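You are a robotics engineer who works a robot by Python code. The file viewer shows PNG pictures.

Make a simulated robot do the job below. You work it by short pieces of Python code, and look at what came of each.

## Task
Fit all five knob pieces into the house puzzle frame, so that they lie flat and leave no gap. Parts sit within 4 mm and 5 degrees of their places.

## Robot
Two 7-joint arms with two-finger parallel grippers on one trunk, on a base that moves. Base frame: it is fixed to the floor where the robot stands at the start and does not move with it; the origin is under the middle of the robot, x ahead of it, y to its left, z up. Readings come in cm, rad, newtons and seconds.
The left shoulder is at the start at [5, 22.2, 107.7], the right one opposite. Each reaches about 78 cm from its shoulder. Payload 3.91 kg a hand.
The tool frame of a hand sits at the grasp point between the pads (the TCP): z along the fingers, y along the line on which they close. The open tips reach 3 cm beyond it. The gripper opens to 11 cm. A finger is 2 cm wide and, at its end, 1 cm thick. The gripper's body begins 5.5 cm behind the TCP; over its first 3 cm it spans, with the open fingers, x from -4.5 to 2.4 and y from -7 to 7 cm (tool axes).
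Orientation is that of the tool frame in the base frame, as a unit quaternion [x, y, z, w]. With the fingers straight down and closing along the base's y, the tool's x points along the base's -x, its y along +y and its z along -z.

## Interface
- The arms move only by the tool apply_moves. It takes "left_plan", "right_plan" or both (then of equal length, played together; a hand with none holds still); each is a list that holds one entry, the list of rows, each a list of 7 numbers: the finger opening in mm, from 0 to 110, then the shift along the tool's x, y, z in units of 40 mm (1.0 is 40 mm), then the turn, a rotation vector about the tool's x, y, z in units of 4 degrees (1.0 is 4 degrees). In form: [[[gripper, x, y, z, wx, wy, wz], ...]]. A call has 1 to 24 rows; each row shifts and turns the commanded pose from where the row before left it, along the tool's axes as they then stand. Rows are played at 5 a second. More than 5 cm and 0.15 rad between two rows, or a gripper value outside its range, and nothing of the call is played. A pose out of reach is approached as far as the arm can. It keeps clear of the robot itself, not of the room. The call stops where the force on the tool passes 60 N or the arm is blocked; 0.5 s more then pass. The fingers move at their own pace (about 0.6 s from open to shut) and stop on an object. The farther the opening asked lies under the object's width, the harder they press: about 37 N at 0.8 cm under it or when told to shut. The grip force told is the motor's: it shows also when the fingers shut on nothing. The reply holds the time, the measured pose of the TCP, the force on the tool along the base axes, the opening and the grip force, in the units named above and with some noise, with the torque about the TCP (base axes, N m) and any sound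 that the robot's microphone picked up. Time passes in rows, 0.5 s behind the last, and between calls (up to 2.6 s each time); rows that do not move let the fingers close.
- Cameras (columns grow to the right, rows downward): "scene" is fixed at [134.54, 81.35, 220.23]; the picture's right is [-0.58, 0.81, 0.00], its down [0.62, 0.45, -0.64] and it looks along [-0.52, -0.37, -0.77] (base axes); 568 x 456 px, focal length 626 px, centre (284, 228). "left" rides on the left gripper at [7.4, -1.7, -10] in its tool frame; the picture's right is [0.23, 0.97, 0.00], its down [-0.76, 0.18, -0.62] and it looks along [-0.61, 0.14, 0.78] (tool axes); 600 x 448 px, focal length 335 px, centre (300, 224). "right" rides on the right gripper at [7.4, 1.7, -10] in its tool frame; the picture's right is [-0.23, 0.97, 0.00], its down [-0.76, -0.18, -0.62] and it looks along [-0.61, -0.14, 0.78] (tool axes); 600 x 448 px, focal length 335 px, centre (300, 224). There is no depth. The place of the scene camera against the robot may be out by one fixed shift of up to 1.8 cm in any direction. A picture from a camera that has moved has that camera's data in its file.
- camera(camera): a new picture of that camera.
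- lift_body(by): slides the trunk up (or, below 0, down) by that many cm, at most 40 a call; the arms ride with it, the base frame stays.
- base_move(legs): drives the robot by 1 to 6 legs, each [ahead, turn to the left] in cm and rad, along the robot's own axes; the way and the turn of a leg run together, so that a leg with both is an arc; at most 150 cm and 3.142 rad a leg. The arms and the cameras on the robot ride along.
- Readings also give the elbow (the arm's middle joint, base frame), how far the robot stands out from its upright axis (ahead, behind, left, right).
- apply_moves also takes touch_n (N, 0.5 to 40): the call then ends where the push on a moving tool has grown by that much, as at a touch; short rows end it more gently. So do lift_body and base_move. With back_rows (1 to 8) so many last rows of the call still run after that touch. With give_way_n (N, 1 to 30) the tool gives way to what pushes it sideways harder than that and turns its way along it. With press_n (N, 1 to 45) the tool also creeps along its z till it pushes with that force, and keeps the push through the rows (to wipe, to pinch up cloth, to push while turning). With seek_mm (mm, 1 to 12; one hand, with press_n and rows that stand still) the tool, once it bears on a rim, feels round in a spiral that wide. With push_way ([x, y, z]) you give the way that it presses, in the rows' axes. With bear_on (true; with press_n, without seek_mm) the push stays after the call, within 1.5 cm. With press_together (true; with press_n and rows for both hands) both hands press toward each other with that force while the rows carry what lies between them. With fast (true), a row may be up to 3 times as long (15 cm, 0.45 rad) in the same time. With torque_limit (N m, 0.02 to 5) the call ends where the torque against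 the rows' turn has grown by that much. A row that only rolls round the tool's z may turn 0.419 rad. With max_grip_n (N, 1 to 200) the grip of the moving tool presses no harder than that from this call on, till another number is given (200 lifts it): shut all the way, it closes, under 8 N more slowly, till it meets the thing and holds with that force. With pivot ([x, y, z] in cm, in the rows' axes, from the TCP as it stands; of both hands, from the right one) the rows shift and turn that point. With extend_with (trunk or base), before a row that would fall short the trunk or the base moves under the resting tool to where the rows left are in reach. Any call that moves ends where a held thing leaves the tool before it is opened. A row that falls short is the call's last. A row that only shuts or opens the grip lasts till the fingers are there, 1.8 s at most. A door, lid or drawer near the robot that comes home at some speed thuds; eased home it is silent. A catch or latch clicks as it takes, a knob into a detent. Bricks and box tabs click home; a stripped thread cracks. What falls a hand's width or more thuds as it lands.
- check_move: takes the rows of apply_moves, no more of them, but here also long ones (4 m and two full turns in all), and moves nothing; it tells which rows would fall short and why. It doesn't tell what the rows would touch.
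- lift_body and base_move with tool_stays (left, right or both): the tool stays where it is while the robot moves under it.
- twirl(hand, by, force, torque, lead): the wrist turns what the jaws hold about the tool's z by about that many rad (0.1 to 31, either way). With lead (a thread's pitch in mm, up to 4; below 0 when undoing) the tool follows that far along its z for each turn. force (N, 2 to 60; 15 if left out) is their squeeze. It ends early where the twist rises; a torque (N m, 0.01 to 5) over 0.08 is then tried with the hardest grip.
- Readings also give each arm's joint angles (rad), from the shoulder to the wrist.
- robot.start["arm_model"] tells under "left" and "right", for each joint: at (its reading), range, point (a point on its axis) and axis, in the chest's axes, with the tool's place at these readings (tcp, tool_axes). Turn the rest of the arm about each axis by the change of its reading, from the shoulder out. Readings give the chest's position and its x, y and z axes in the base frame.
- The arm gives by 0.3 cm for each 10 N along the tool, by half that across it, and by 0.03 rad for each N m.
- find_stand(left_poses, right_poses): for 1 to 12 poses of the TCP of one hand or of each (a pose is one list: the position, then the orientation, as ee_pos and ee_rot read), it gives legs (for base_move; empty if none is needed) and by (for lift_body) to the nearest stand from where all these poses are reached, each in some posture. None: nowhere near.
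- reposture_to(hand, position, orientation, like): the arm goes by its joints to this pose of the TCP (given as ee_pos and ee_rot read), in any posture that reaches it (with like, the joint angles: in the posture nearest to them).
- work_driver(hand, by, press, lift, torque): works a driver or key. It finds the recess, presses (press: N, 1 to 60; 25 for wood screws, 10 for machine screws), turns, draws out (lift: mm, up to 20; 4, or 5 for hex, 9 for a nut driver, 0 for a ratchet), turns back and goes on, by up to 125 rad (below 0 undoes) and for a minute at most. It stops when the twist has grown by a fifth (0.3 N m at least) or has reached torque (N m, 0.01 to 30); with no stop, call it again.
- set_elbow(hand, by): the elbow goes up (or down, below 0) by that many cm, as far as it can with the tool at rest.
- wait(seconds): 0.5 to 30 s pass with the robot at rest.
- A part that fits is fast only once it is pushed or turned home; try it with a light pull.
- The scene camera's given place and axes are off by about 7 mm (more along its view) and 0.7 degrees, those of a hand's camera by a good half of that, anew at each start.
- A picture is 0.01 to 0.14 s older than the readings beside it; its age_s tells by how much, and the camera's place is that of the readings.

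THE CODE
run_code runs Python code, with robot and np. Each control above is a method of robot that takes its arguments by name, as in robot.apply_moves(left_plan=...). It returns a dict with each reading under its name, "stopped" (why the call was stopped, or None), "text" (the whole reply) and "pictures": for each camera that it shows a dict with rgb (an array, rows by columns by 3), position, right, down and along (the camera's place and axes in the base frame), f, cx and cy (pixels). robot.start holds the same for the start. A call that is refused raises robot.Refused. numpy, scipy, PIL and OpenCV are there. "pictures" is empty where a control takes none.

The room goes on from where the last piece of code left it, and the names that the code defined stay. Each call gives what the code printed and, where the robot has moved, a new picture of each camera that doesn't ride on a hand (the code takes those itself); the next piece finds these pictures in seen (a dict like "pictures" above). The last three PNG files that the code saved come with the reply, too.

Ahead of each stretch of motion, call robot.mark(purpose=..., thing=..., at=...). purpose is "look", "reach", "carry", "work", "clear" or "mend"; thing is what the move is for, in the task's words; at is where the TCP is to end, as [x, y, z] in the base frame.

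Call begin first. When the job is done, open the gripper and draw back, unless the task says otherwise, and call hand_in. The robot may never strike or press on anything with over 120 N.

Request:
begin()

```text
The code runs in /workdir/runs/start0.
t: 0.0
left_ee_pos: [31.7, 24.99, 108.94]
left_ee_rot: [0.0, 1.0, 0.0, -0.001]
left_force: [-0.7, -0.2, 0.1]
left_moment: [-0.01, -0.01, 0.0]
left_width: 11.01
left_grip_force: 0.1
left_joint angles: [-0.283, 2.197, 0.792, 2.056, -0.841, 1.625, -2.295]
left_elbow: [11.53, 45.48, 125.41]
right_ee_pos: [34.23, -0.7, 109.37]
right_ee_rot: [0.0, 1.0, 0.001, 0.0]
right_force: [0.1, -0.2, -0.2]
right_moment: [0.0, 0.03, -0.01]
right_width: 11.0
right_grip_force: 0.0
right_joint angles: [1.902, 0.246, -1.239, 1.703, -1.176, 1.915, -1.562]
right_elbow: [32.5, -27.56, 118.23]
trunk travel left (down, up): [-31.9, 16.4]
robot x, y, heading: [0.26, -0.04, 0.002]
stands out: [39.7, 29.3, 52.8, 33.7]
chest position: [0.06, -0.07, 107.66]
chest axes: [[1.0, 0.0, 0.0], [0.0, 1.0, 0.0], [0.0, 0.0, 1.0]]
at 0 s; pictures: scene
```

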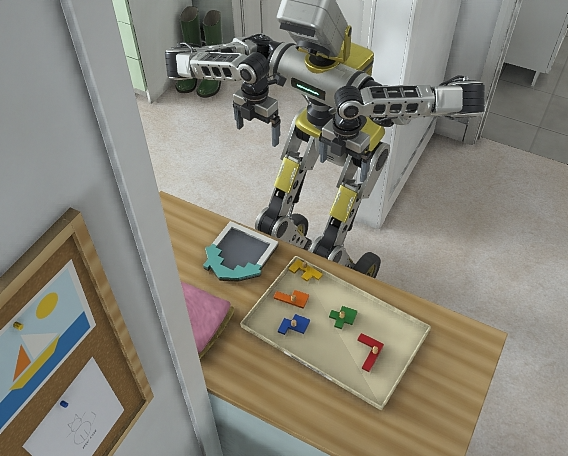

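```python
from PIL import Image
import cv2
print(robot.start.keys())
print(robot.start['arm_model'])
P={}
for c in ['scene','left','right']:
    r=robot.camera(camera=c)
    P[c]=r['pictures'][c]
    print(c,{k:v for k,v in P[c].items() if k!='rgb'})
Image.fromarray(P['scene']['rgb']).crop((180,200,450,420)).resize((1350,1100),Image.LANCZOS).save('s.png')
Image.fromarray(P['left']['rgb']).save('l.png')
Image.fromarray(P['right']['rgb']).save('r.png')
```

```text
dict_keys(['stopped', 'text', 't', 'left_ee_pos', 'left_ee_rot', 'left_force', 'left_moment', 'left_width', 'left_grip_force', 'left_joint angles', 'left_elbow', 'right_ee_pos', 'right_ee_rot', 'right_force', 'right_moment', 'right_width', 'right_grip_force', 'right_joint angles', 'right_elbow', 'trunk travel left (down, up)', 'robot x, y, heading', 'stands out', 'chest position', 'chest axes', 'pictures', 'arm_model'])
{'left': {'at': [-0.28222, 2.19807, 0.79186, 2.05617, -0.84107, 1.6242, -2.29528], 'range': [[-1.15192, 2.96706], [-0.40143, 2.56563], [-2.56563, 2.56563], [0.03491, 2.51327], [-2.86234, 2.86234], [-2.00713, 2.00713], [-3.00197, 3.00197]], 'point': [[5.0, 15.78, 0.0], [5.0, 22.22, 0.0], [6.46, 29.45, 5.03], [11.54, 45.48, 17.49], [18.71, 39.64, 19.31], [31.68, 25.01, 20.36], [31.68, 25.01, 14.86]], 'axis': [[0.0, -1.0, 0.0], [0.9604, 0.0, -0.2786], [-0.1635, -0.8096, -0.5637], [0.525, 0.4123, -0.7445], [-0.6625, 0.7471, -0.0534], [0.7482, 0.6635, -0.0004], [0.0002, 0.0003, 1.0]], 'slides': [False, False, False, False, False, False, False], 'tcp': [31.68, 25.0, 1.36], 'tool_axes': [[-1.0, -0.0009, 0.0002], [-0.0009, 1.0, -0.0003], [-0.0002, -0.0003, -1.0]]}, 'right': {'at': [1.90154, 0.24679, -1.23988, 1.70327, -1.17548, 1.91393, -1.5612], 'range': [[-1.15192, 2.96706], [-0.40143, 2.56563], [-2.56563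, 2.56563], [0.03491, 2.51327], [-2.86234, 2.86234], [-2.00713, 2.00713], [-3.00197, 3.00197]], 'point': [[5.0, -15.78, 0.0], [5.0, -22.22, 0.0], [13.19, -24.41, 2.81], [32.52, -27.66, 10.14], [34.28, -19.23, 13.97], [34.11, -0.79, 20.58], [34.11, -0.79, 15.08]], 'axis': [[0.0, -1.0, 0.0], [0.3248, 0.0, -0.9458], [0.9171, -0.2443, 0.3149], [-0.3822, -0.315, 0.8687], [-0.009, 0.9413, 0.3374], [-1.0, -0.0095, -0.0002], [0.0002, 0.001, -1.0]], 'slides': [False, False, False, False, False, False, False], 'tcp': [34.11, -0.77, 1.58], 'tool_axes': [[-1.0, 0.0, -0.0002], [0.0, 1.0, 0.001], [0.0002, 0.001, -1.0]]}}
scene {'position': array([134.54,  81.35, 220.23]), 'right': array([-0.5846,  0.8113,  0.    ]), 'down': array([ 0.6248,  0.4502, -0.638 ]), 'along': array([-0.5176, -0.373 , -0.7701]), 'f': 626.4, 'cx': 284.0, 'cy': 228.0, 'age_s': 0.067}
left {'position': array([ 24.45,  23.1 , 119.07]), 'right': array([-0.2277,  0.9737, -0.0013]), 'down': array([0.762 , 0.179 , 0.6223]), 'along': array([ 0.6062,  0.1408, -0.7827]), 'f': 335.2, 'cx': 300.0, 'cy': 224.0, 'age_s': 0.077}
right {'position': array([ 26.75,   0.88, 119.4 ]), 'right': array([ 2.271e-01,  9.738e-01, -2.000e-04]), 'down': array([ 0.7609, -0.1772,  0.6243]), 'along': array([ 0.608 , -0.1419, -0.7812]), 'f': 335.2, 'cx': 300.0, 'cy': 224.0, 'age_s': 0.091}
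at 0 s; pictures: s.png, l.png, r.png
```

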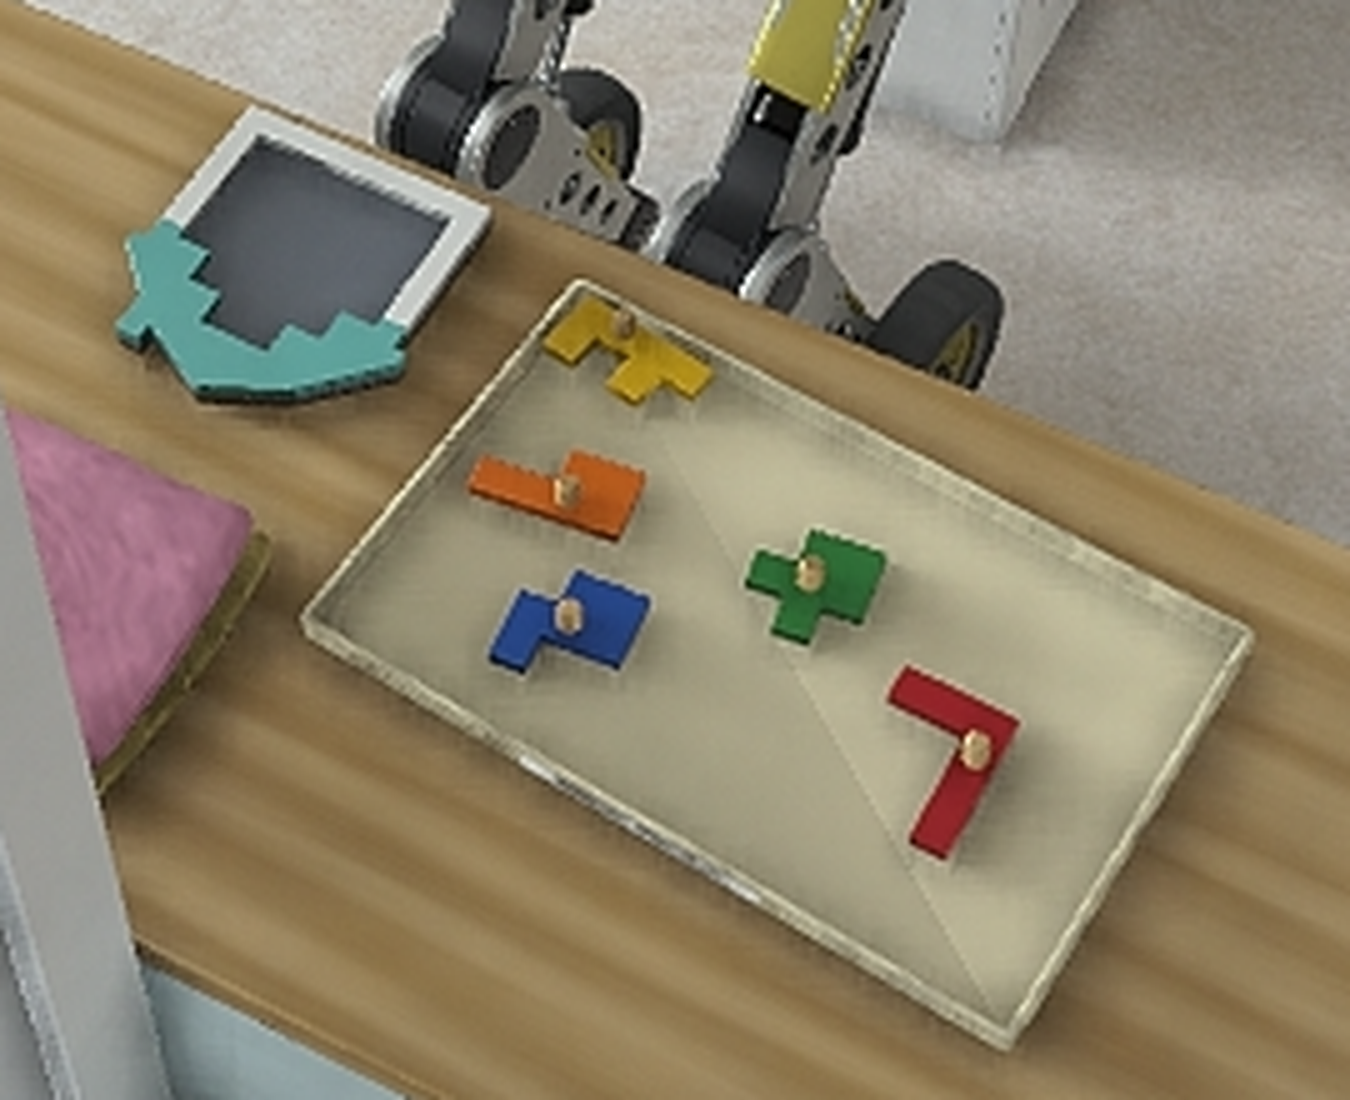

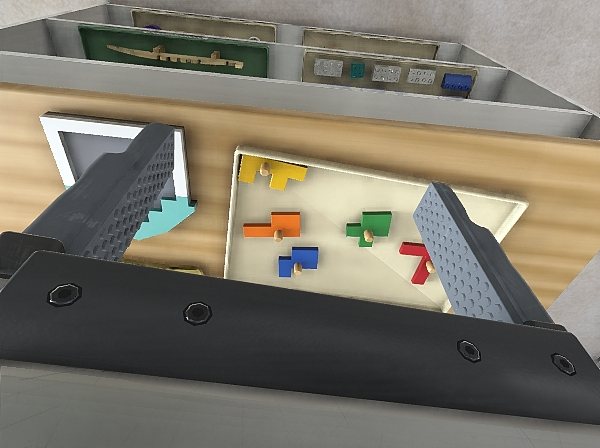

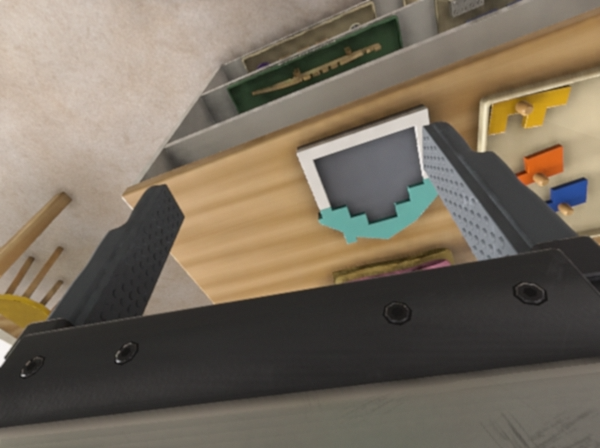

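```python
def crop(p,box,s,name,grid=True):
    im=Image.fromarray(p['rgb']).crop(box).resize(((box[2]-box[0])*s,(box[3]-box[1])*s),Image.BICUBIC)
    a=np.array(im).copy()
    if grid:
        for x in range((box[0]+9)//10*10,box[2],10):
            X=int((x-box[0])*s); cv2.line(a,(X,0),(X,8),(255,0,0),1)
            if x%20==0: cv2.putText(a,str(x),(X-12,20),0,0.4,(255,0,0),1)
        for y in range((box[1]+9)//10*10,box[3],10):
            Y=int((y-box[1])*s); cv2.line(a,(0,Y),(8,Y),(255,0,0),1)
            if y%20==0: cv2.putText(a,str(y),(10,Y+4),0,0.4,(255,0,0),1)
    Image.fromarray(a).save(name)
crop(P['left'],(220,130,460,310),6,'l.png')
crop(P['right'],(280,60,600,260),5,'r.png')
crop(P['left'],(30,100,220,250),6,'l2.png')
```

```text
at 0 s; pictures: l.png, r.png, l2.png
```

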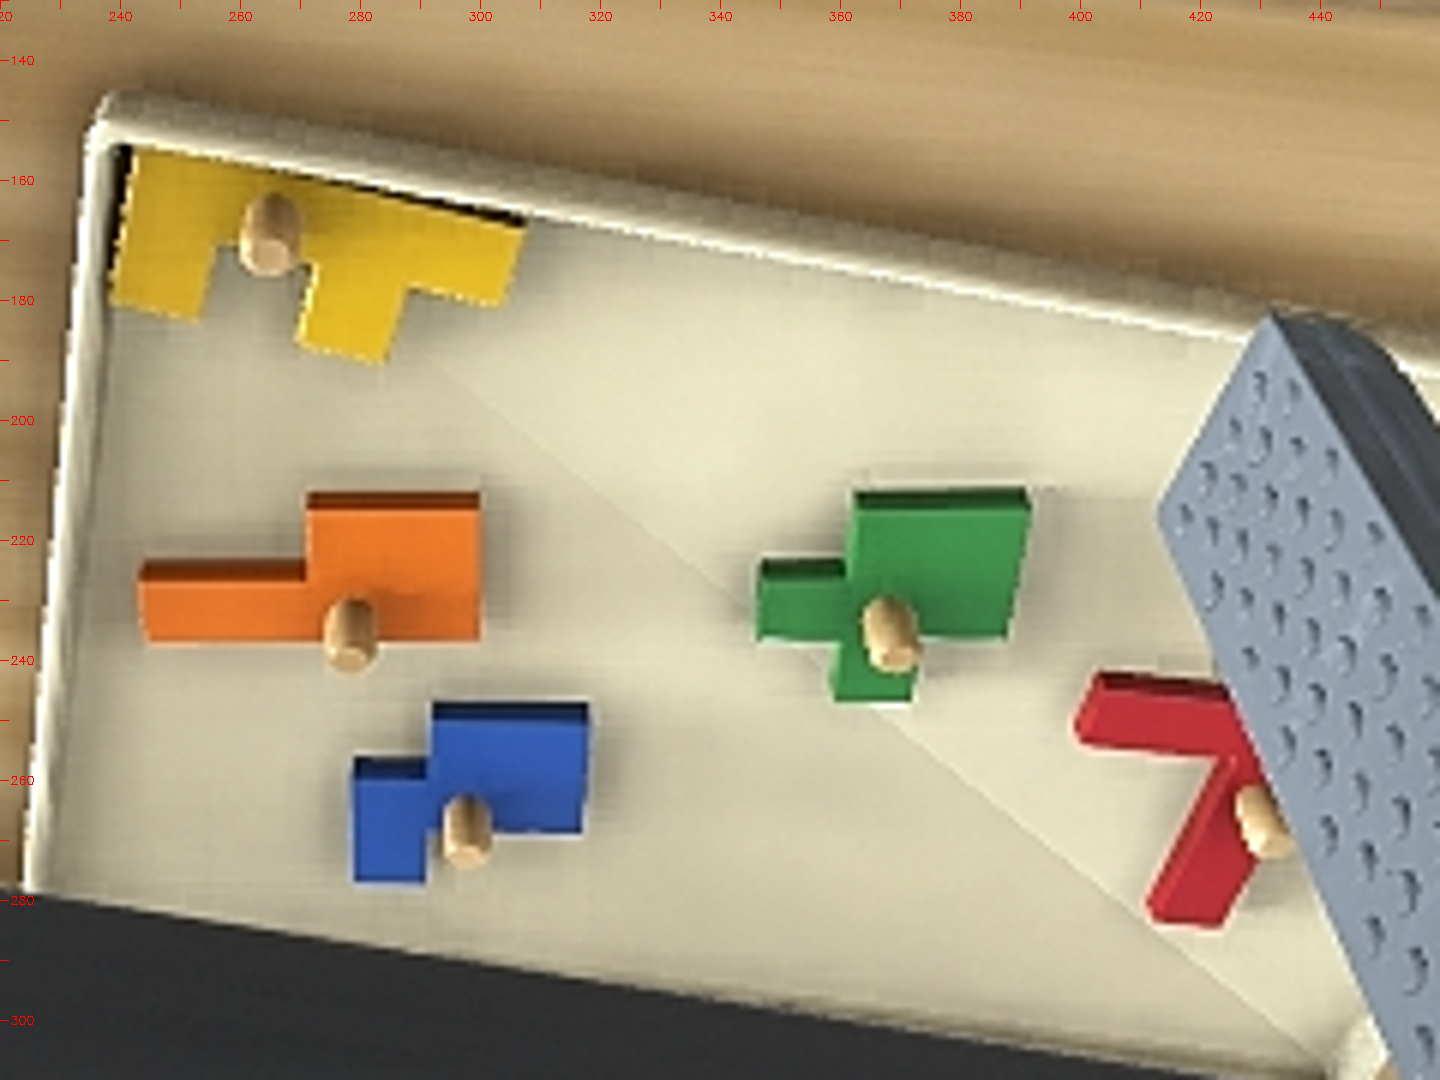

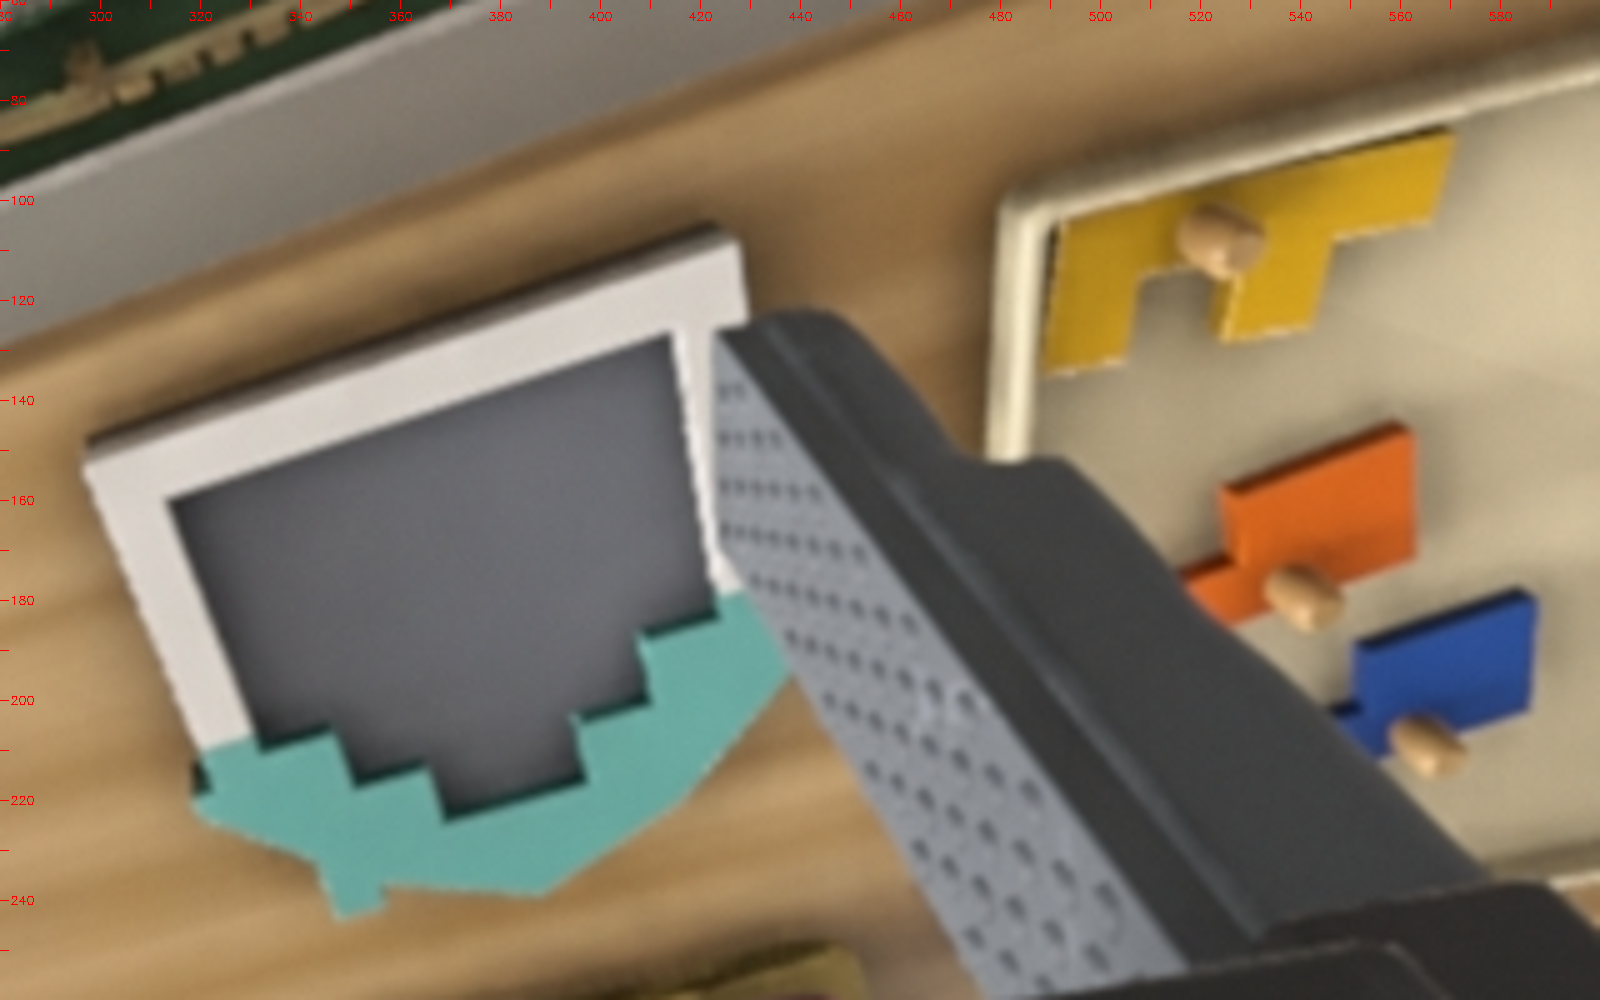

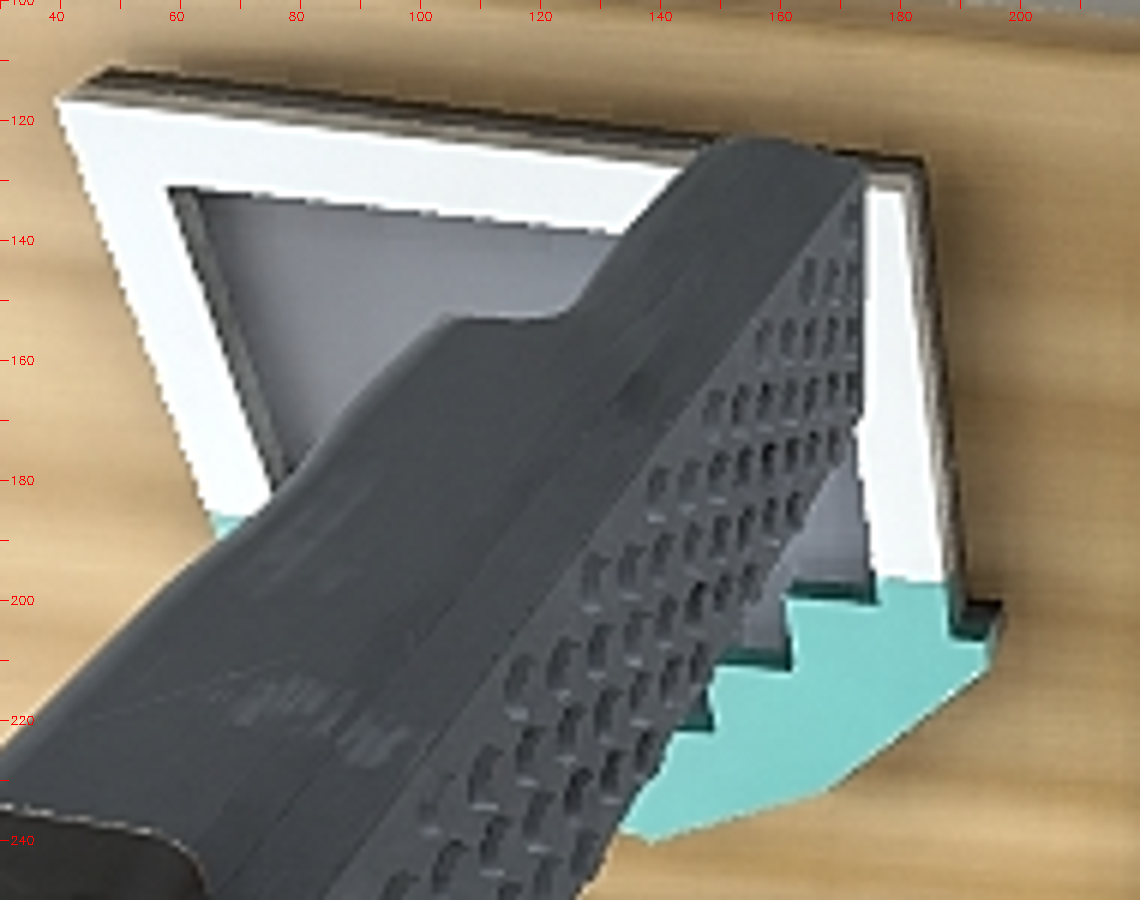

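```python
def ray(p,u,v):
    d=np.array(p['along'])+np.array(p['right'])*(u-p['cx'])/p['f']+np.array(p['down'])*(v-p['cy'])/p['f']
    return np.array(p['position'],float),d/np.linalg.norm(d)
def tri(obs):
    A=np.zeros((3,3));b=np.zeros(3);rs=[]
    for p,u,v in obs:
        o,d=ray(p,u,v);M=np.eye(3)-np.outer(d,d);A+=M;b+=M@o;rs.append((o,M))
    X=np.linalg.solve(A,b)
    return X,[round(float(np.linalg.norm(M@(X-o))),2) for o,M in rs]
def onz(p,u,v,z):
    o,d=ray(p,u,v);return o+d*(z-o[2])/d[2]
def proj(p,X):
    d=np.asarray(X,float)-np.array(p['position']);z=d@np.array(p['along'])
    return np.stack([p['cx']+p['f']*(d@np.array(p['right']))/z,p['cy']+p['f']*(d@np.array(p['down']))/z],-1)
np.set_printoptions(precision=2,suppress=True)
L,R,S=P['left'],P['right'],P['scene']
l1=lambda x,y:(L,220+x/6,130+y/6)
l2=lambda x,y:(L,30+x/6,100+y/6)
r1=lambda x,y:(R,280+x/5,60+y/5)
s1=lambda x,y:(S,180+x/5,200+y/5)
pts={'frame outer corner':[l2(55,100),r1(82,462),s1(252,105)],
'frame inner':[l2(167,186),r1(166,500),s1(260,135)],
'frame outer2':[l2(903,193),r1(738,240),s1(492,208)],
'step1':[l2(880,604),r1(720,620),s1(384,320)],
'step2':[l2(790,671),r1(650,703)],
'apex':[l2(652,843),r1(540,896),s1(198,390)],
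'or1':[l1(480,508),r1(1412,433),s1(645,472)],
'or2':[l1(479,640),r1(1416,556),s1(617,535)],
'or3':[l1(307,508),r1(1232,495),s1(572,450)],
'bl1':[l1(590,718),r1(1536,600),s1(651,597)],
'bl2':[l1(582,832),r1(1530,710),s1(619,661)],
'ye1':[l1(525,228),r1(1454,133),s1(712,372)],
'ye2':[l1(385,365),r1(1310,328),s1(636,398)],
'ye3':[l1(110,303),r1(1043,376),s1(545,340)]}
for k,o in pts.items():
    print(k,*tri(o[:2]),*tri(o))
def ortho(p,z,x0,x1,y0,y1,s=30):
    # top view: up = +x, left = +y
    ys=np.arange(y1,y0,-1/s)-0.5/s;xs=np.arange(x1,x0,-1/s)-0.5/s
    Y,X=np.meshgrid(ys,xs)
    uv=proj(p,np.stack([X,Y,np.full_like(X,z)],-1))
    return cv2.remap(p['rgb'],(uv[...,0]-0.5).astype(np.float32),(uv[...,1]-0.5).astype(np.float32),cv2.INTER_CUBIC)
```

```text
frame outer corner [46.17 -4.12 79.45] [0.06, 0.06] [46.27 -3.52 78.68] [0.94, 0.71, 1.62]
frame inner [47.57 -2.2  79.64] [0.01, 0.01] [47.81 -1.66 78.66] [0.98, 0.65, 1.6]
frame outer2 [44.14 12.51 79.55] [0.15, 0.15] [44.44 13.1  78.39] [0.92, 0.29, 1.17]
step1 [54.9  12.08 79.47] [0.08, 0.08] [54.89 12.81 78.96] [0.89, 0.67, 1.53]
step2 [57.15 10.04 79.76] [0.12, 0.12] [57.15 10.04 79.76] [0.12, 0.12]
apex [63.73  6.45 79.82] [0.05, 0.05] [64.3   7.11 78.76] [1.04, 0.6, 1.62]
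or1 [53.61 29.88 78.93] [0.15, 0.15] [54.17 30.75 77.83] [0.76, 0.14, 0.87]
or2 [57.52 30.77 79.17] [0.24, 0.24] [58.36 31.78 77.85] [0.86, 0.15, 0.89]
or3 [54.56 25.68 78.88] [0.21, 0.21] [55.2  26.52 77.68] [0.86, 0.18, 0.97]
bl1 [59.69 34.35 79.14] [0.13, 0.13] [60.54 35.43 77.88] [0.81, 0.11, 0.91]
bl2 [63.7  35.19 79.31] [0.22, 0.22] [64.72 36.31 78.01] [0.83, 0.14, 0.87]
ye1 [45.77 29.1  78.74] [0.2, 0.2] [46.24 29.98 77.45] [0.78, 0.1, 0.78]
ye2 [50.03 26.74 78.85] [0.19, 0.19] [50.43 27.53 77.82] [0.79, 0.18, 0.93]
ye3 [49.7  20.24 79.07] [0.17, 0.17] [50.14 20.98 77.91] [0.9, 0.23, 1.09]
at 0 s; pictures: none, as the robot has not moved
```

```python
def orthog(p,z,x0,x1,y0,y1,s=30,step=2):
    a=ortho(p,z,x0,x1,y0,y1,s).copy()
    for y in np.arange(np.ceil(y0/step)*step,y1,step):
        X=int((y1-y)*s);cv2.line(a,(X,0),(X,8),(255,0,0),1);cv2.putText(a,'%g'%y,(X-8,20),0,0.4,(255,0,0),1)
    for x in np.arange(np.ceil(x0/step)*step,x1,step):
        Y=int((x1-x)*s);cv2.line(a,(0,Y),(8,Y),(255,0,0),1);cv2.putText(a,'%g'%x,(10,Y+4),0,0.4,(255,0,0),1)
    return a
Image.fromarray(orthog(L,79.0,40,75,15,62,28)).save('a.png')
Image.fromarray(orthog(R,79.6,40,70,-8,38,28)).save('b.png')
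Image.fromarray(orthog(S,78.0,38,80,-8,66,18)).save('c.png')
```

```text
at 0 s; pictures: a.png, b.png, c.png
```

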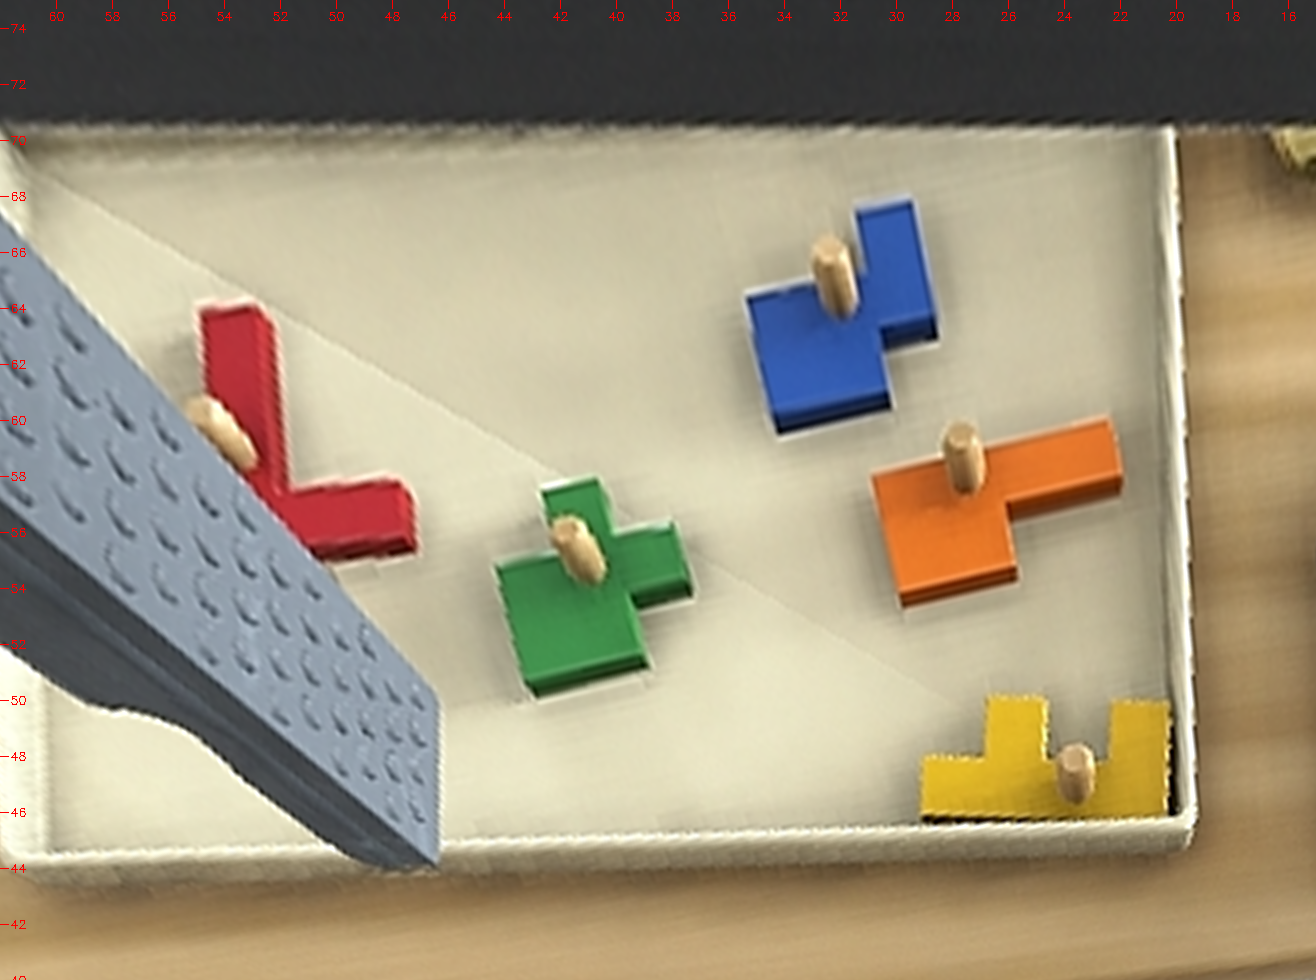

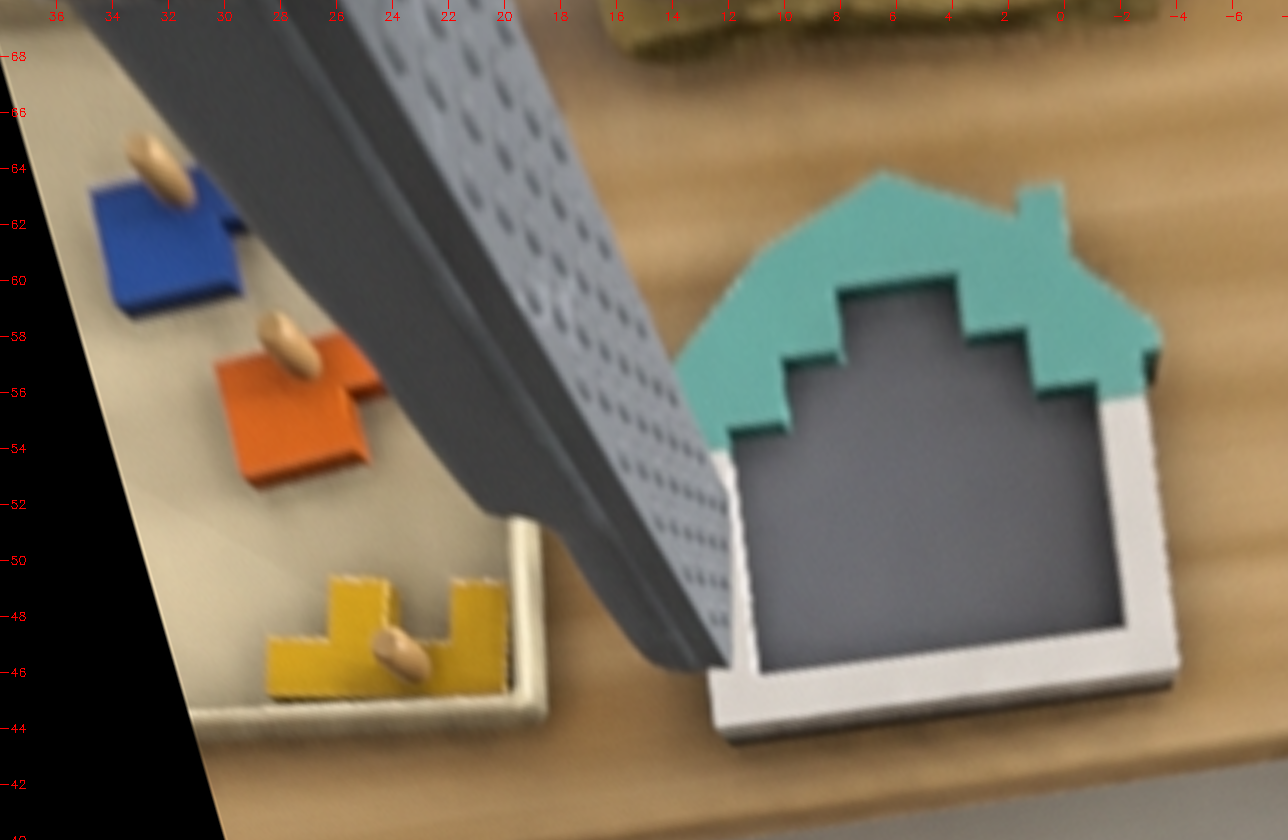

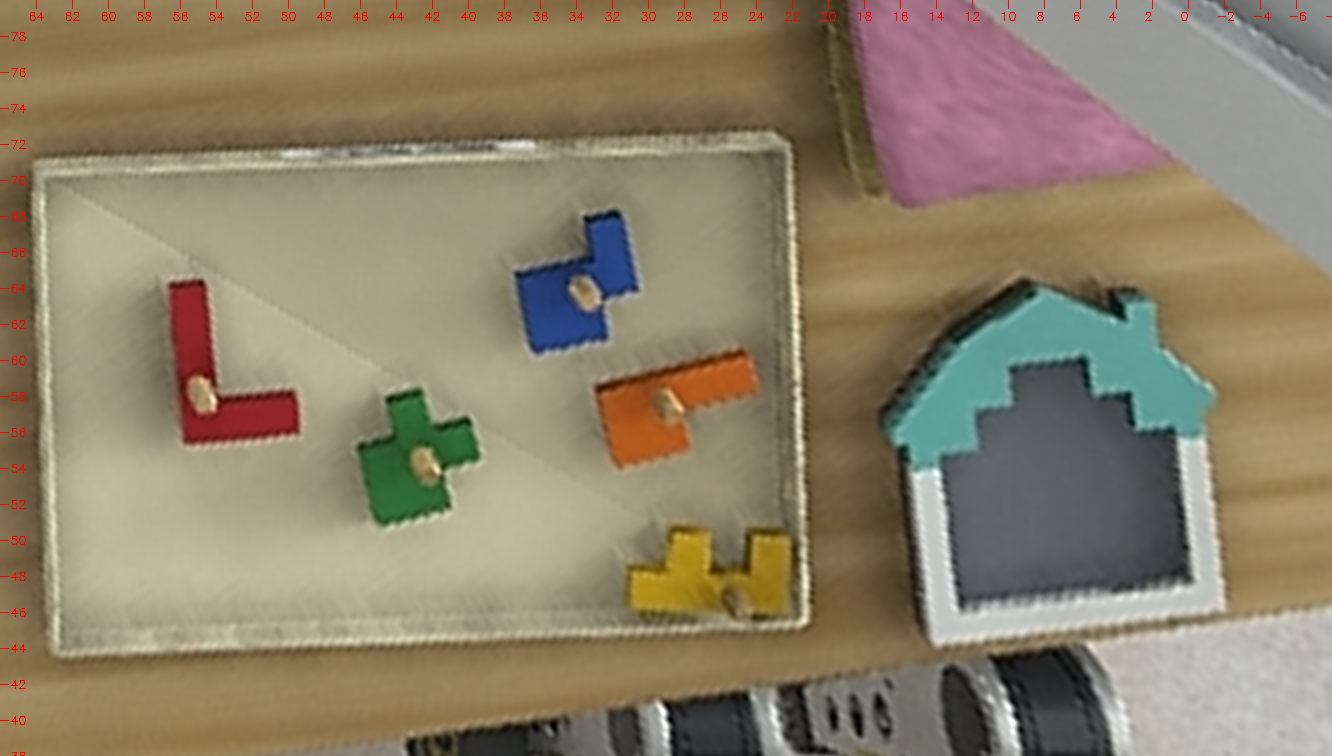

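```python
shapes={'yellow':([(0,0),(1,0),(2,0),(3,0),(1,1),(3,1)],(2,0)),
'orange':([(0,0),(1,0),(0,1),(1,1),(2,1),(3,1)],(1,1)),
'blue':([(0,0),(1,0),(0,1),(1,1),(2,1),(2,2)],(1,1)),
'green':([(0,0),(1,0),(0,1),(1,1),(2,1),(1,2)],(1,1)),
'red':([(0,0),(1,0),(2,0),(0,1),(0,2),(0,3)],(0,1))}
rel={k:[(a-kn[0],b-kn[1]) for a,b in c] for k,(c,kn) in shapes.items()}
cav={(u,v) for u in range(6) for v in range(4)}|{(u,4) for u in range(1,5)}|{(2,5),(3,5)}
def rot(c,k):
    for _ in range(k): c=[(-b,a) for a,b in c]
    return c
sols=[]
def rec(free,left,pl):
    if not left: sols.append(dict(pl));return
    t=min(free)
    for n in left:
        for k in range(4):
            c=rot(rel[n],k);m=min(c);o=(t[0]-m[0],t[1]-m[1])
            cs={(a+o[0],b+o[1]) for a,b in c}
            if cs<=free: rec(free-cs,[x for x in left if x!=n],pl+[(n,(k,o,cs))])
rec(cav,list(rel),[])
for s in sols:
    print({n:v[:2] for n,v in s.items()})
    for v in range(5,-1,-1):
        print(' '.join(next((n[0].upper() if x[1]==(u,v) else n[0] for n,x in s.items() if (u,v) in x[2]),'.') for u in range(6)))
```

```text
{'red': (0, (0, 1)), 'yellow': (3, (1, 2)), 'blue': (1, (3, 1)), 'green': (3, (3, 4)), 'orange': (3, (5, 2))}
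. . g g . .
. y g G g .
r y y g o o
r Y b b o O
R y y B b o
r r r b b o
at 0 s; pictures: none, as the robot has not moved
```

```python
from scipy.spatial.transform import Rotation as Rot, Slerp
from scipy.optimize import least_squares
from scipy.ndimage import map_coordinates, gaussian_filter1d
np.set_printoptions(precision=3,suppress=True)
for i in range(4):
    r=robot.camera(camera='left')
    p=r['pictures']['left']
    print(r.keys() if i==0 else '', r['text'], p['position'],p['along'],p['right'],np.abs(p['rgb'].astype(float)-L['rgb']).mean())
```

```text
dict_keys(['stopped', 'text', 'taken', 'pictures']) taken [ 24.45  23.1  119.07] [ 0.606  0.141 -0.783] [-0.228  0.974 -0.001] 14.180016121031747
 taken [ 24.45  23.1  119.07] [ 0.606  0.141 -0.783] [-0.228  0.974 -0.001] 3.082124255952381
 taken [ 24.45  23.1  119.07] [ 0.606  0.141 -0.783] [-0.228  0.974 -0.001] 3.657843501984127
 taken [ 24.45  23.1  119.07] [ 0.606  0.141 -0.783] [-0.228  0.974 -0.001] 2.476393849206349
at 0 s; pictures: none, as the robot has not moved
```

```python
R0=Rot.from_quat([0,1,0,0])
def Ryaw(psi): return Rot.from_euler('z',psi,degrees=True)*R0
def yaw_of(Rm):
    y=Rm.apply([0,1,0]);return np.degrees(np.arctan2(-y[0],y[1]))
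def snap(cam='left',n=6):
    ims=[]
    for i in range(n):
        p=robot.camera(camera=cam)['pictures'][cam];ims.append(p['rgb'].astype(np.float32))
    p=dict(p);p['f32']=np.mean(ims,0);p['rgb']=np.clip(p['f32']+0.5,0,255).astype(np.uint8);return p
cmd={'p':np.array([31.7,24.99,108.97]),'R':Ryaw(0),'g':110.}
last=robot.start
def rows_from(poses,start=None):
    st=start or cmd
    p,Rm=st['p'].copy(),st['R'];rows=[]
    for q,Rq,g in poses:
        d=Rm.inv().apply(q-p)/4.0;w=np.degrees((Rm.inv()*Rq).as_rotvec())/4.0
        rows.append([float(g)]+[float(x) for x in d]+[float(x) for x in w]);p,Rm=np.array(q,float),Rq
    return rows
def chk(wps):
    r=robot.check_move(left_plan=[rows_from([(np.array(w[:3],float),Ryaw(w[3]),40) for w in wps])]);print(r['text'])
chk([(45,40,100,48),(58,53,89,96),(58,53,82.4,96),(58,53,88,96),(49.5,10,88,97),(49.5,10,83,97),(49.5,10,88,97),(64,32,88,103),(64,32,82.4,103),(57,17,88,145),(50,3.5,88,187),(50,3.5,83,187),(47,23.5,88,180),(47,23.5,82.4,180),(52,8,88,97),(52,8,83,97),(54.5,41,88,105),(54.5,41,82.4,105),(57,4.5,88,7),(57,4.5,83,7),(57.5,27.5,88,103),(57.5,27.5,82.4,103),(53,-0.5,88,7),(53,-0.5,83,7)])
V0=snap('left');VR0=snap('right');VS0=snap('scene')
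print(tri([l1(100,133),r1(1018,212)]))
print('knob top',tri([l1(352,655),r1(1322,610)]),tri([l1(468,852),r1(1447,760)]),tri([l1(267,250),r1(1238,250)]))
```

```text
left hand would fall short: row 2, 3, 4, 5, 6, 7, 8, 9, 10, 11, 12, 13, 15, 16, 17, 18, 19, 20, 21, 22, 23, 24 (row 2: joint 1, 2 at its end (1 is at the shoulder); short by 5.4 cm and 0.209 rad; another posture of the arm reaches the last pose; with extend_with the robot looks for a place from which the rows are in reach)
(array([45.598, 19.464, 78.54 ]), [0.32, 0.32])
knob top (array([57.42 , 27.474, 80.825]), [0.18, 0.18]) (array([63.376, 31.835, 81.122]), [0.2, 0.2]) (array([46.534, 23.504, 80.733]), [0.17, 0.17])
at 0 s; pictures: scene
```

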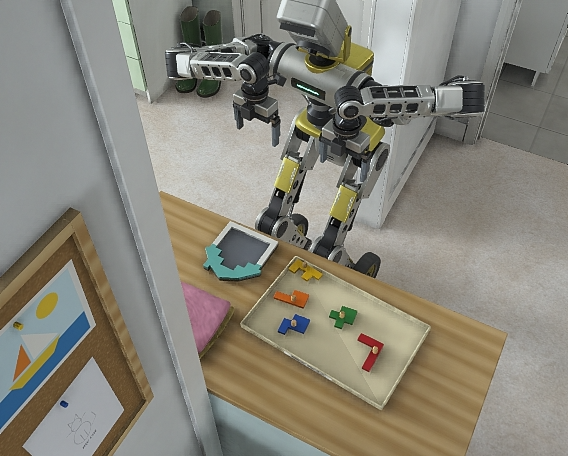

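```python
W=[(58,53,82.4,96),(49.5,10,83,97),(64,32,82.4,103),(50,3.5,83,187),(47,23.5,82.4,180),(52,8,83,97),(54.5,41,82.4,105),(57,4.5,83,7),(57.5,27.5,82.4,103),(53,-0.5,83,7)]
r=robot.find_stand(left_poses=[list(w[:3])+list(map(float,Ryaw(w[3]).as_quat())) for w in W]);print(r)
crop(VS0,(230,90,410,300),5,'s.png')
for uv in [(0,81),(300,112),(590,141)]: print('edge L',onz(V0,*uv,78.2))
for uv in [(128,190),(300,122),(598,10)]: print('edge R',onz(VR0,*uv,78.2))
for y in (-18,-14,-10): 
    o,d=ray(VS0,265,228);print('R knee',o+d*(y-o[1])/d[1])
for y in (18,14,10): 
    o,d=ray(VS0,318,252);print('L knee',o+d*(y-o[1])/d[1])
crop(V0,(0,0,600,200),2,'l.png')
```

```text
{'stopped': None, 'text': 'legs: [[0.0, 0.785], [10.61, 0.0], [0.0, -1.047]]\nby: 0.0', 'legs': [[0.0, 0.785], [10.61, 0.0], [0.0, -1.047]], 'by': 0.0, 'pictures': {}}
edge L [43.378 -8.402 78.2  ]
edge L [38.956 26.441 78.2  ]
edge L [34.059 64.012 78.2  ]
edge R [ 46.964 -29.546  78.2  ]
edge R [42.721 -2.852 78.2  ]
edge R [38.067 30.104 78.2  ]
R knee [  9.639 -18.     27.806]
R knee [ 14.667 -14.     35.553]
R knee [ 19.696 -10.     43.301]
L knee [27.764 18.    58.754]
L knee [21.022 14.    48.558]
L knee [14.28  10.    38.363]
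at 0 s; pictures: scene, s.png, l.png
```

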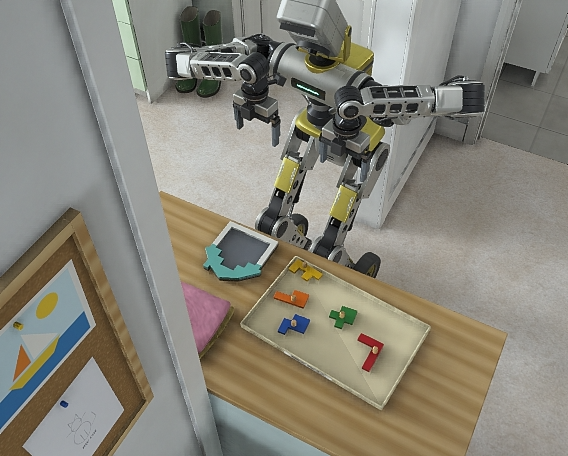

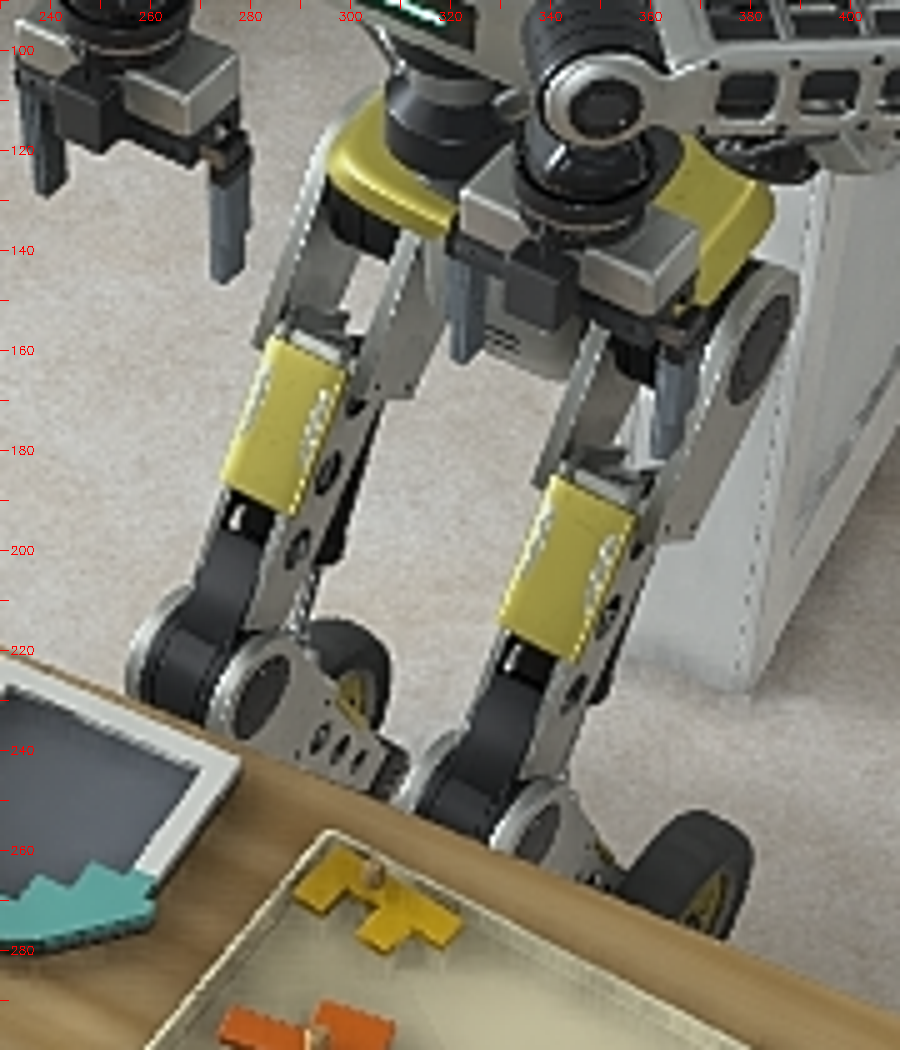

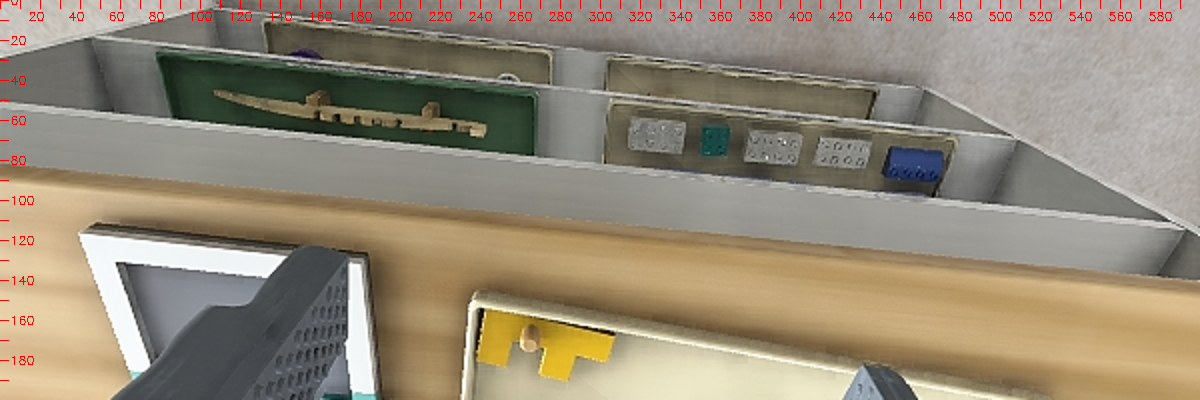

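```python
for z in (6,8,10,12): print(z,onz(VS0,300,234,z),onz(VS0,369,277,z))
am=robot.start['arm_model']['left']
AT=np.array(am['at']);RG=np.array(am['range']);PT=np.array(am['point']);AX=np.array(am['axis']);AX/=np.linalg.norm(AX,axis=1)[:,None]
def fk(q):
    Rm=np.eye(3);t=np.zeros(3);pts=[]
    for i in range(7):
        pts.append(Rm@PT[i]+t)
        Ri=Rot.from_rotvec(AX[i]*(q[i]-AT[i])).as_matrix()
        t=t+Rm@(PT[i]-Ri@PT[i]);Rm=Rm@Ri
    return Rm@np.array(am['tcp'])+t,Rm@np.array(am['tool_axes']).T,pts
def ik(p,psi,q0,chest,w=0.02):
    def f(q):
        t,Rm,_=fk(q)
        return np.r_[(t+chest-p),20*(Rot.from_matrix(Rm)*Ryaw(psi).inv()).as_rotvec(),w*(q-q0)]
    s=least_squares(f,np.clip(q0,RG[:,0]+.01,RG[:,1]-.01),bounds=(RG[:,0],RG[:,1]));return s.x,np.linalg.norm(s.fun[:6])
chest=np.array([8.0,0,107.66])
for q0 in ([1.3,0.6,-1.2,1.2,-0.5,1.5,0],):
  for w in [(58,53,91,96)]+W:
    q,e=ik(np.array(w[:3]),w[3],np.array(q0),chest);print(w,q,round(e,3),fk(q)[2][3]+chest)
```

```text
6 [-10.784 -14.686   6.   ] [-8.641 21.864  6.   ]
8 [ -9.428 -13.79    8.   ] [-7.304 22.42   8.   ]
10 [ -8.071 -12.893  10.   ] [-5.968 22.975 10.   ]
12 [ -6.714 -11.997  12.   ] [-4.631 23.53  12.   ]
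(58, 53, 91, 96) [ 1.651  1.037 -1.626  0.891 -1.548  1.607 -1.613] 0.0 [ 29.826  46.818 108.902]
(58, 53, 82.4, 96) [ 1.472  1.018 -1.65   0.862 -1.504  1.413 -1.626] 0.0 [ 30.22   46.504 105.789]
(49.5, 10, 83, 97) [ 1.482  0.573 -1.65   1.829 -1.676  1.467 -0.184] 0.0 [ 38.972  36.679 105.19 ]
(64, 32, 82.4, 103) [ 1.52   0.714 -1.711  1.079 -1.522  1.401 -0.981] 0.0 [ 36.746  40.211 106.181]
(50, 3.5, 83, 187) [ 1.499  0.361 -1.668  1.69  -1.653  1.458  1.46 ] 0.0 [ 41.464  30.849 105.41 ]
(47, 23.5, 82.4, 180) [ 1.289  1.019 -1.451  2.018 -1.756  1.525  0.994] 0.0 [ 29.683  46.517 103.071]
(52, 8, 83, 97) [ 1.515  0.476 -1.684  1.689 -1.637  1.439 -0.229] 0.0 [ 40.308  34.092 105.915]
(54.5, 41, 82.4, 105) [ 1.378  1.145 -1.512  1.478 -1.639  1.448 -0.974] 0.0 [ 26.872  48.499 105.072]
(57, 4.5, 83, 7) [ 1.556  0.287 -1.739  1.377 -1.551  1.399 -1.93 ] 0.0 [ 42.098  28.733 106.889]
(57.5, 27.5, 82.4, 103) [ 1.462  0.861 -1.616  1.518 -1.635  1.439 -0.681] 0.0 [ 33.786  43.482 105.297]
(53, -0.5, 83, 7) [ 1.561  0.192 -1.745  1.458 -1.56   1.395 -1.753] 0.0 [ 42.587  25.949 107.026]
at 0 s; pictures: none, as the robot has not moved
```

```python
robot.mark(purpose='reach',thing='red knob piece',at=[39.2,25,109])
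last=robot.base_move(legs=[[7.5,0.0]]);print(last['text'])
views=[]
def keep(tag):
    p=snap('left');p['tag']=tag;p['ee']=np.array(last['left_ee_pos']);p['q']=np.array(last['left_ee_rot']);p['w']=last['left_width'];p['cmd']=(cmd['p'].copy(),cmd['R']);views.append(p);return p
V=keep('afterdrive');VR1=snap('right')
Image.fromarray(V['rgb']).save('l.png');Image.fromarray(VR1['rgb']).save('r.png')
```

```text
t: 1.3
left_ee_pos: [39.13, 24.92, 109.03]
left_ee_rot: [0.0, 1.0, 0.0, -0.001]
left_force: [0.5, -0.2, -0.3]
left_moment: [0.03, 0.01, 0.01]
left_width: 11.01
left_grip_force: 0.1
left_joint angles: [-0.283, 2.199, 0.792, 2.056, -0.841, 1.625, -2.295]
left_elbow: [18.88, 45.37, 125.29]
right_ee_pos: [41.61, -0.71, 109.11]
right_ee_rot: [0.0, 1.0, 0.001, 0.0]
right_force: [0.6, -1.3, -1.7]
right_moment: [-0.01, 0.02, 0.01]
right_width: 11.0
right_grip_force: 0.0
right_joint angles: [1.901, 0.246, -1.239, 1.703, -1.176, 1.915, -1.56]
right_elbow: [39.67, -27.46, 117.83]
trunk travel left (down, up): [-31.9, 16.4]
robot x, y, heading: [7.61, 0.06, 0.002]
stands out: [39.8, 29.3, 52.8, 33.7]
chest position: [7.44, 0.06, 107.53]
chest axes: [[1.0, 0.0, -0.0004], [0.0, 1.0, 0.0], [0.0004, 0.0, 1.0]]
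at 1 s; pictures: scene, l.png, r.png
```

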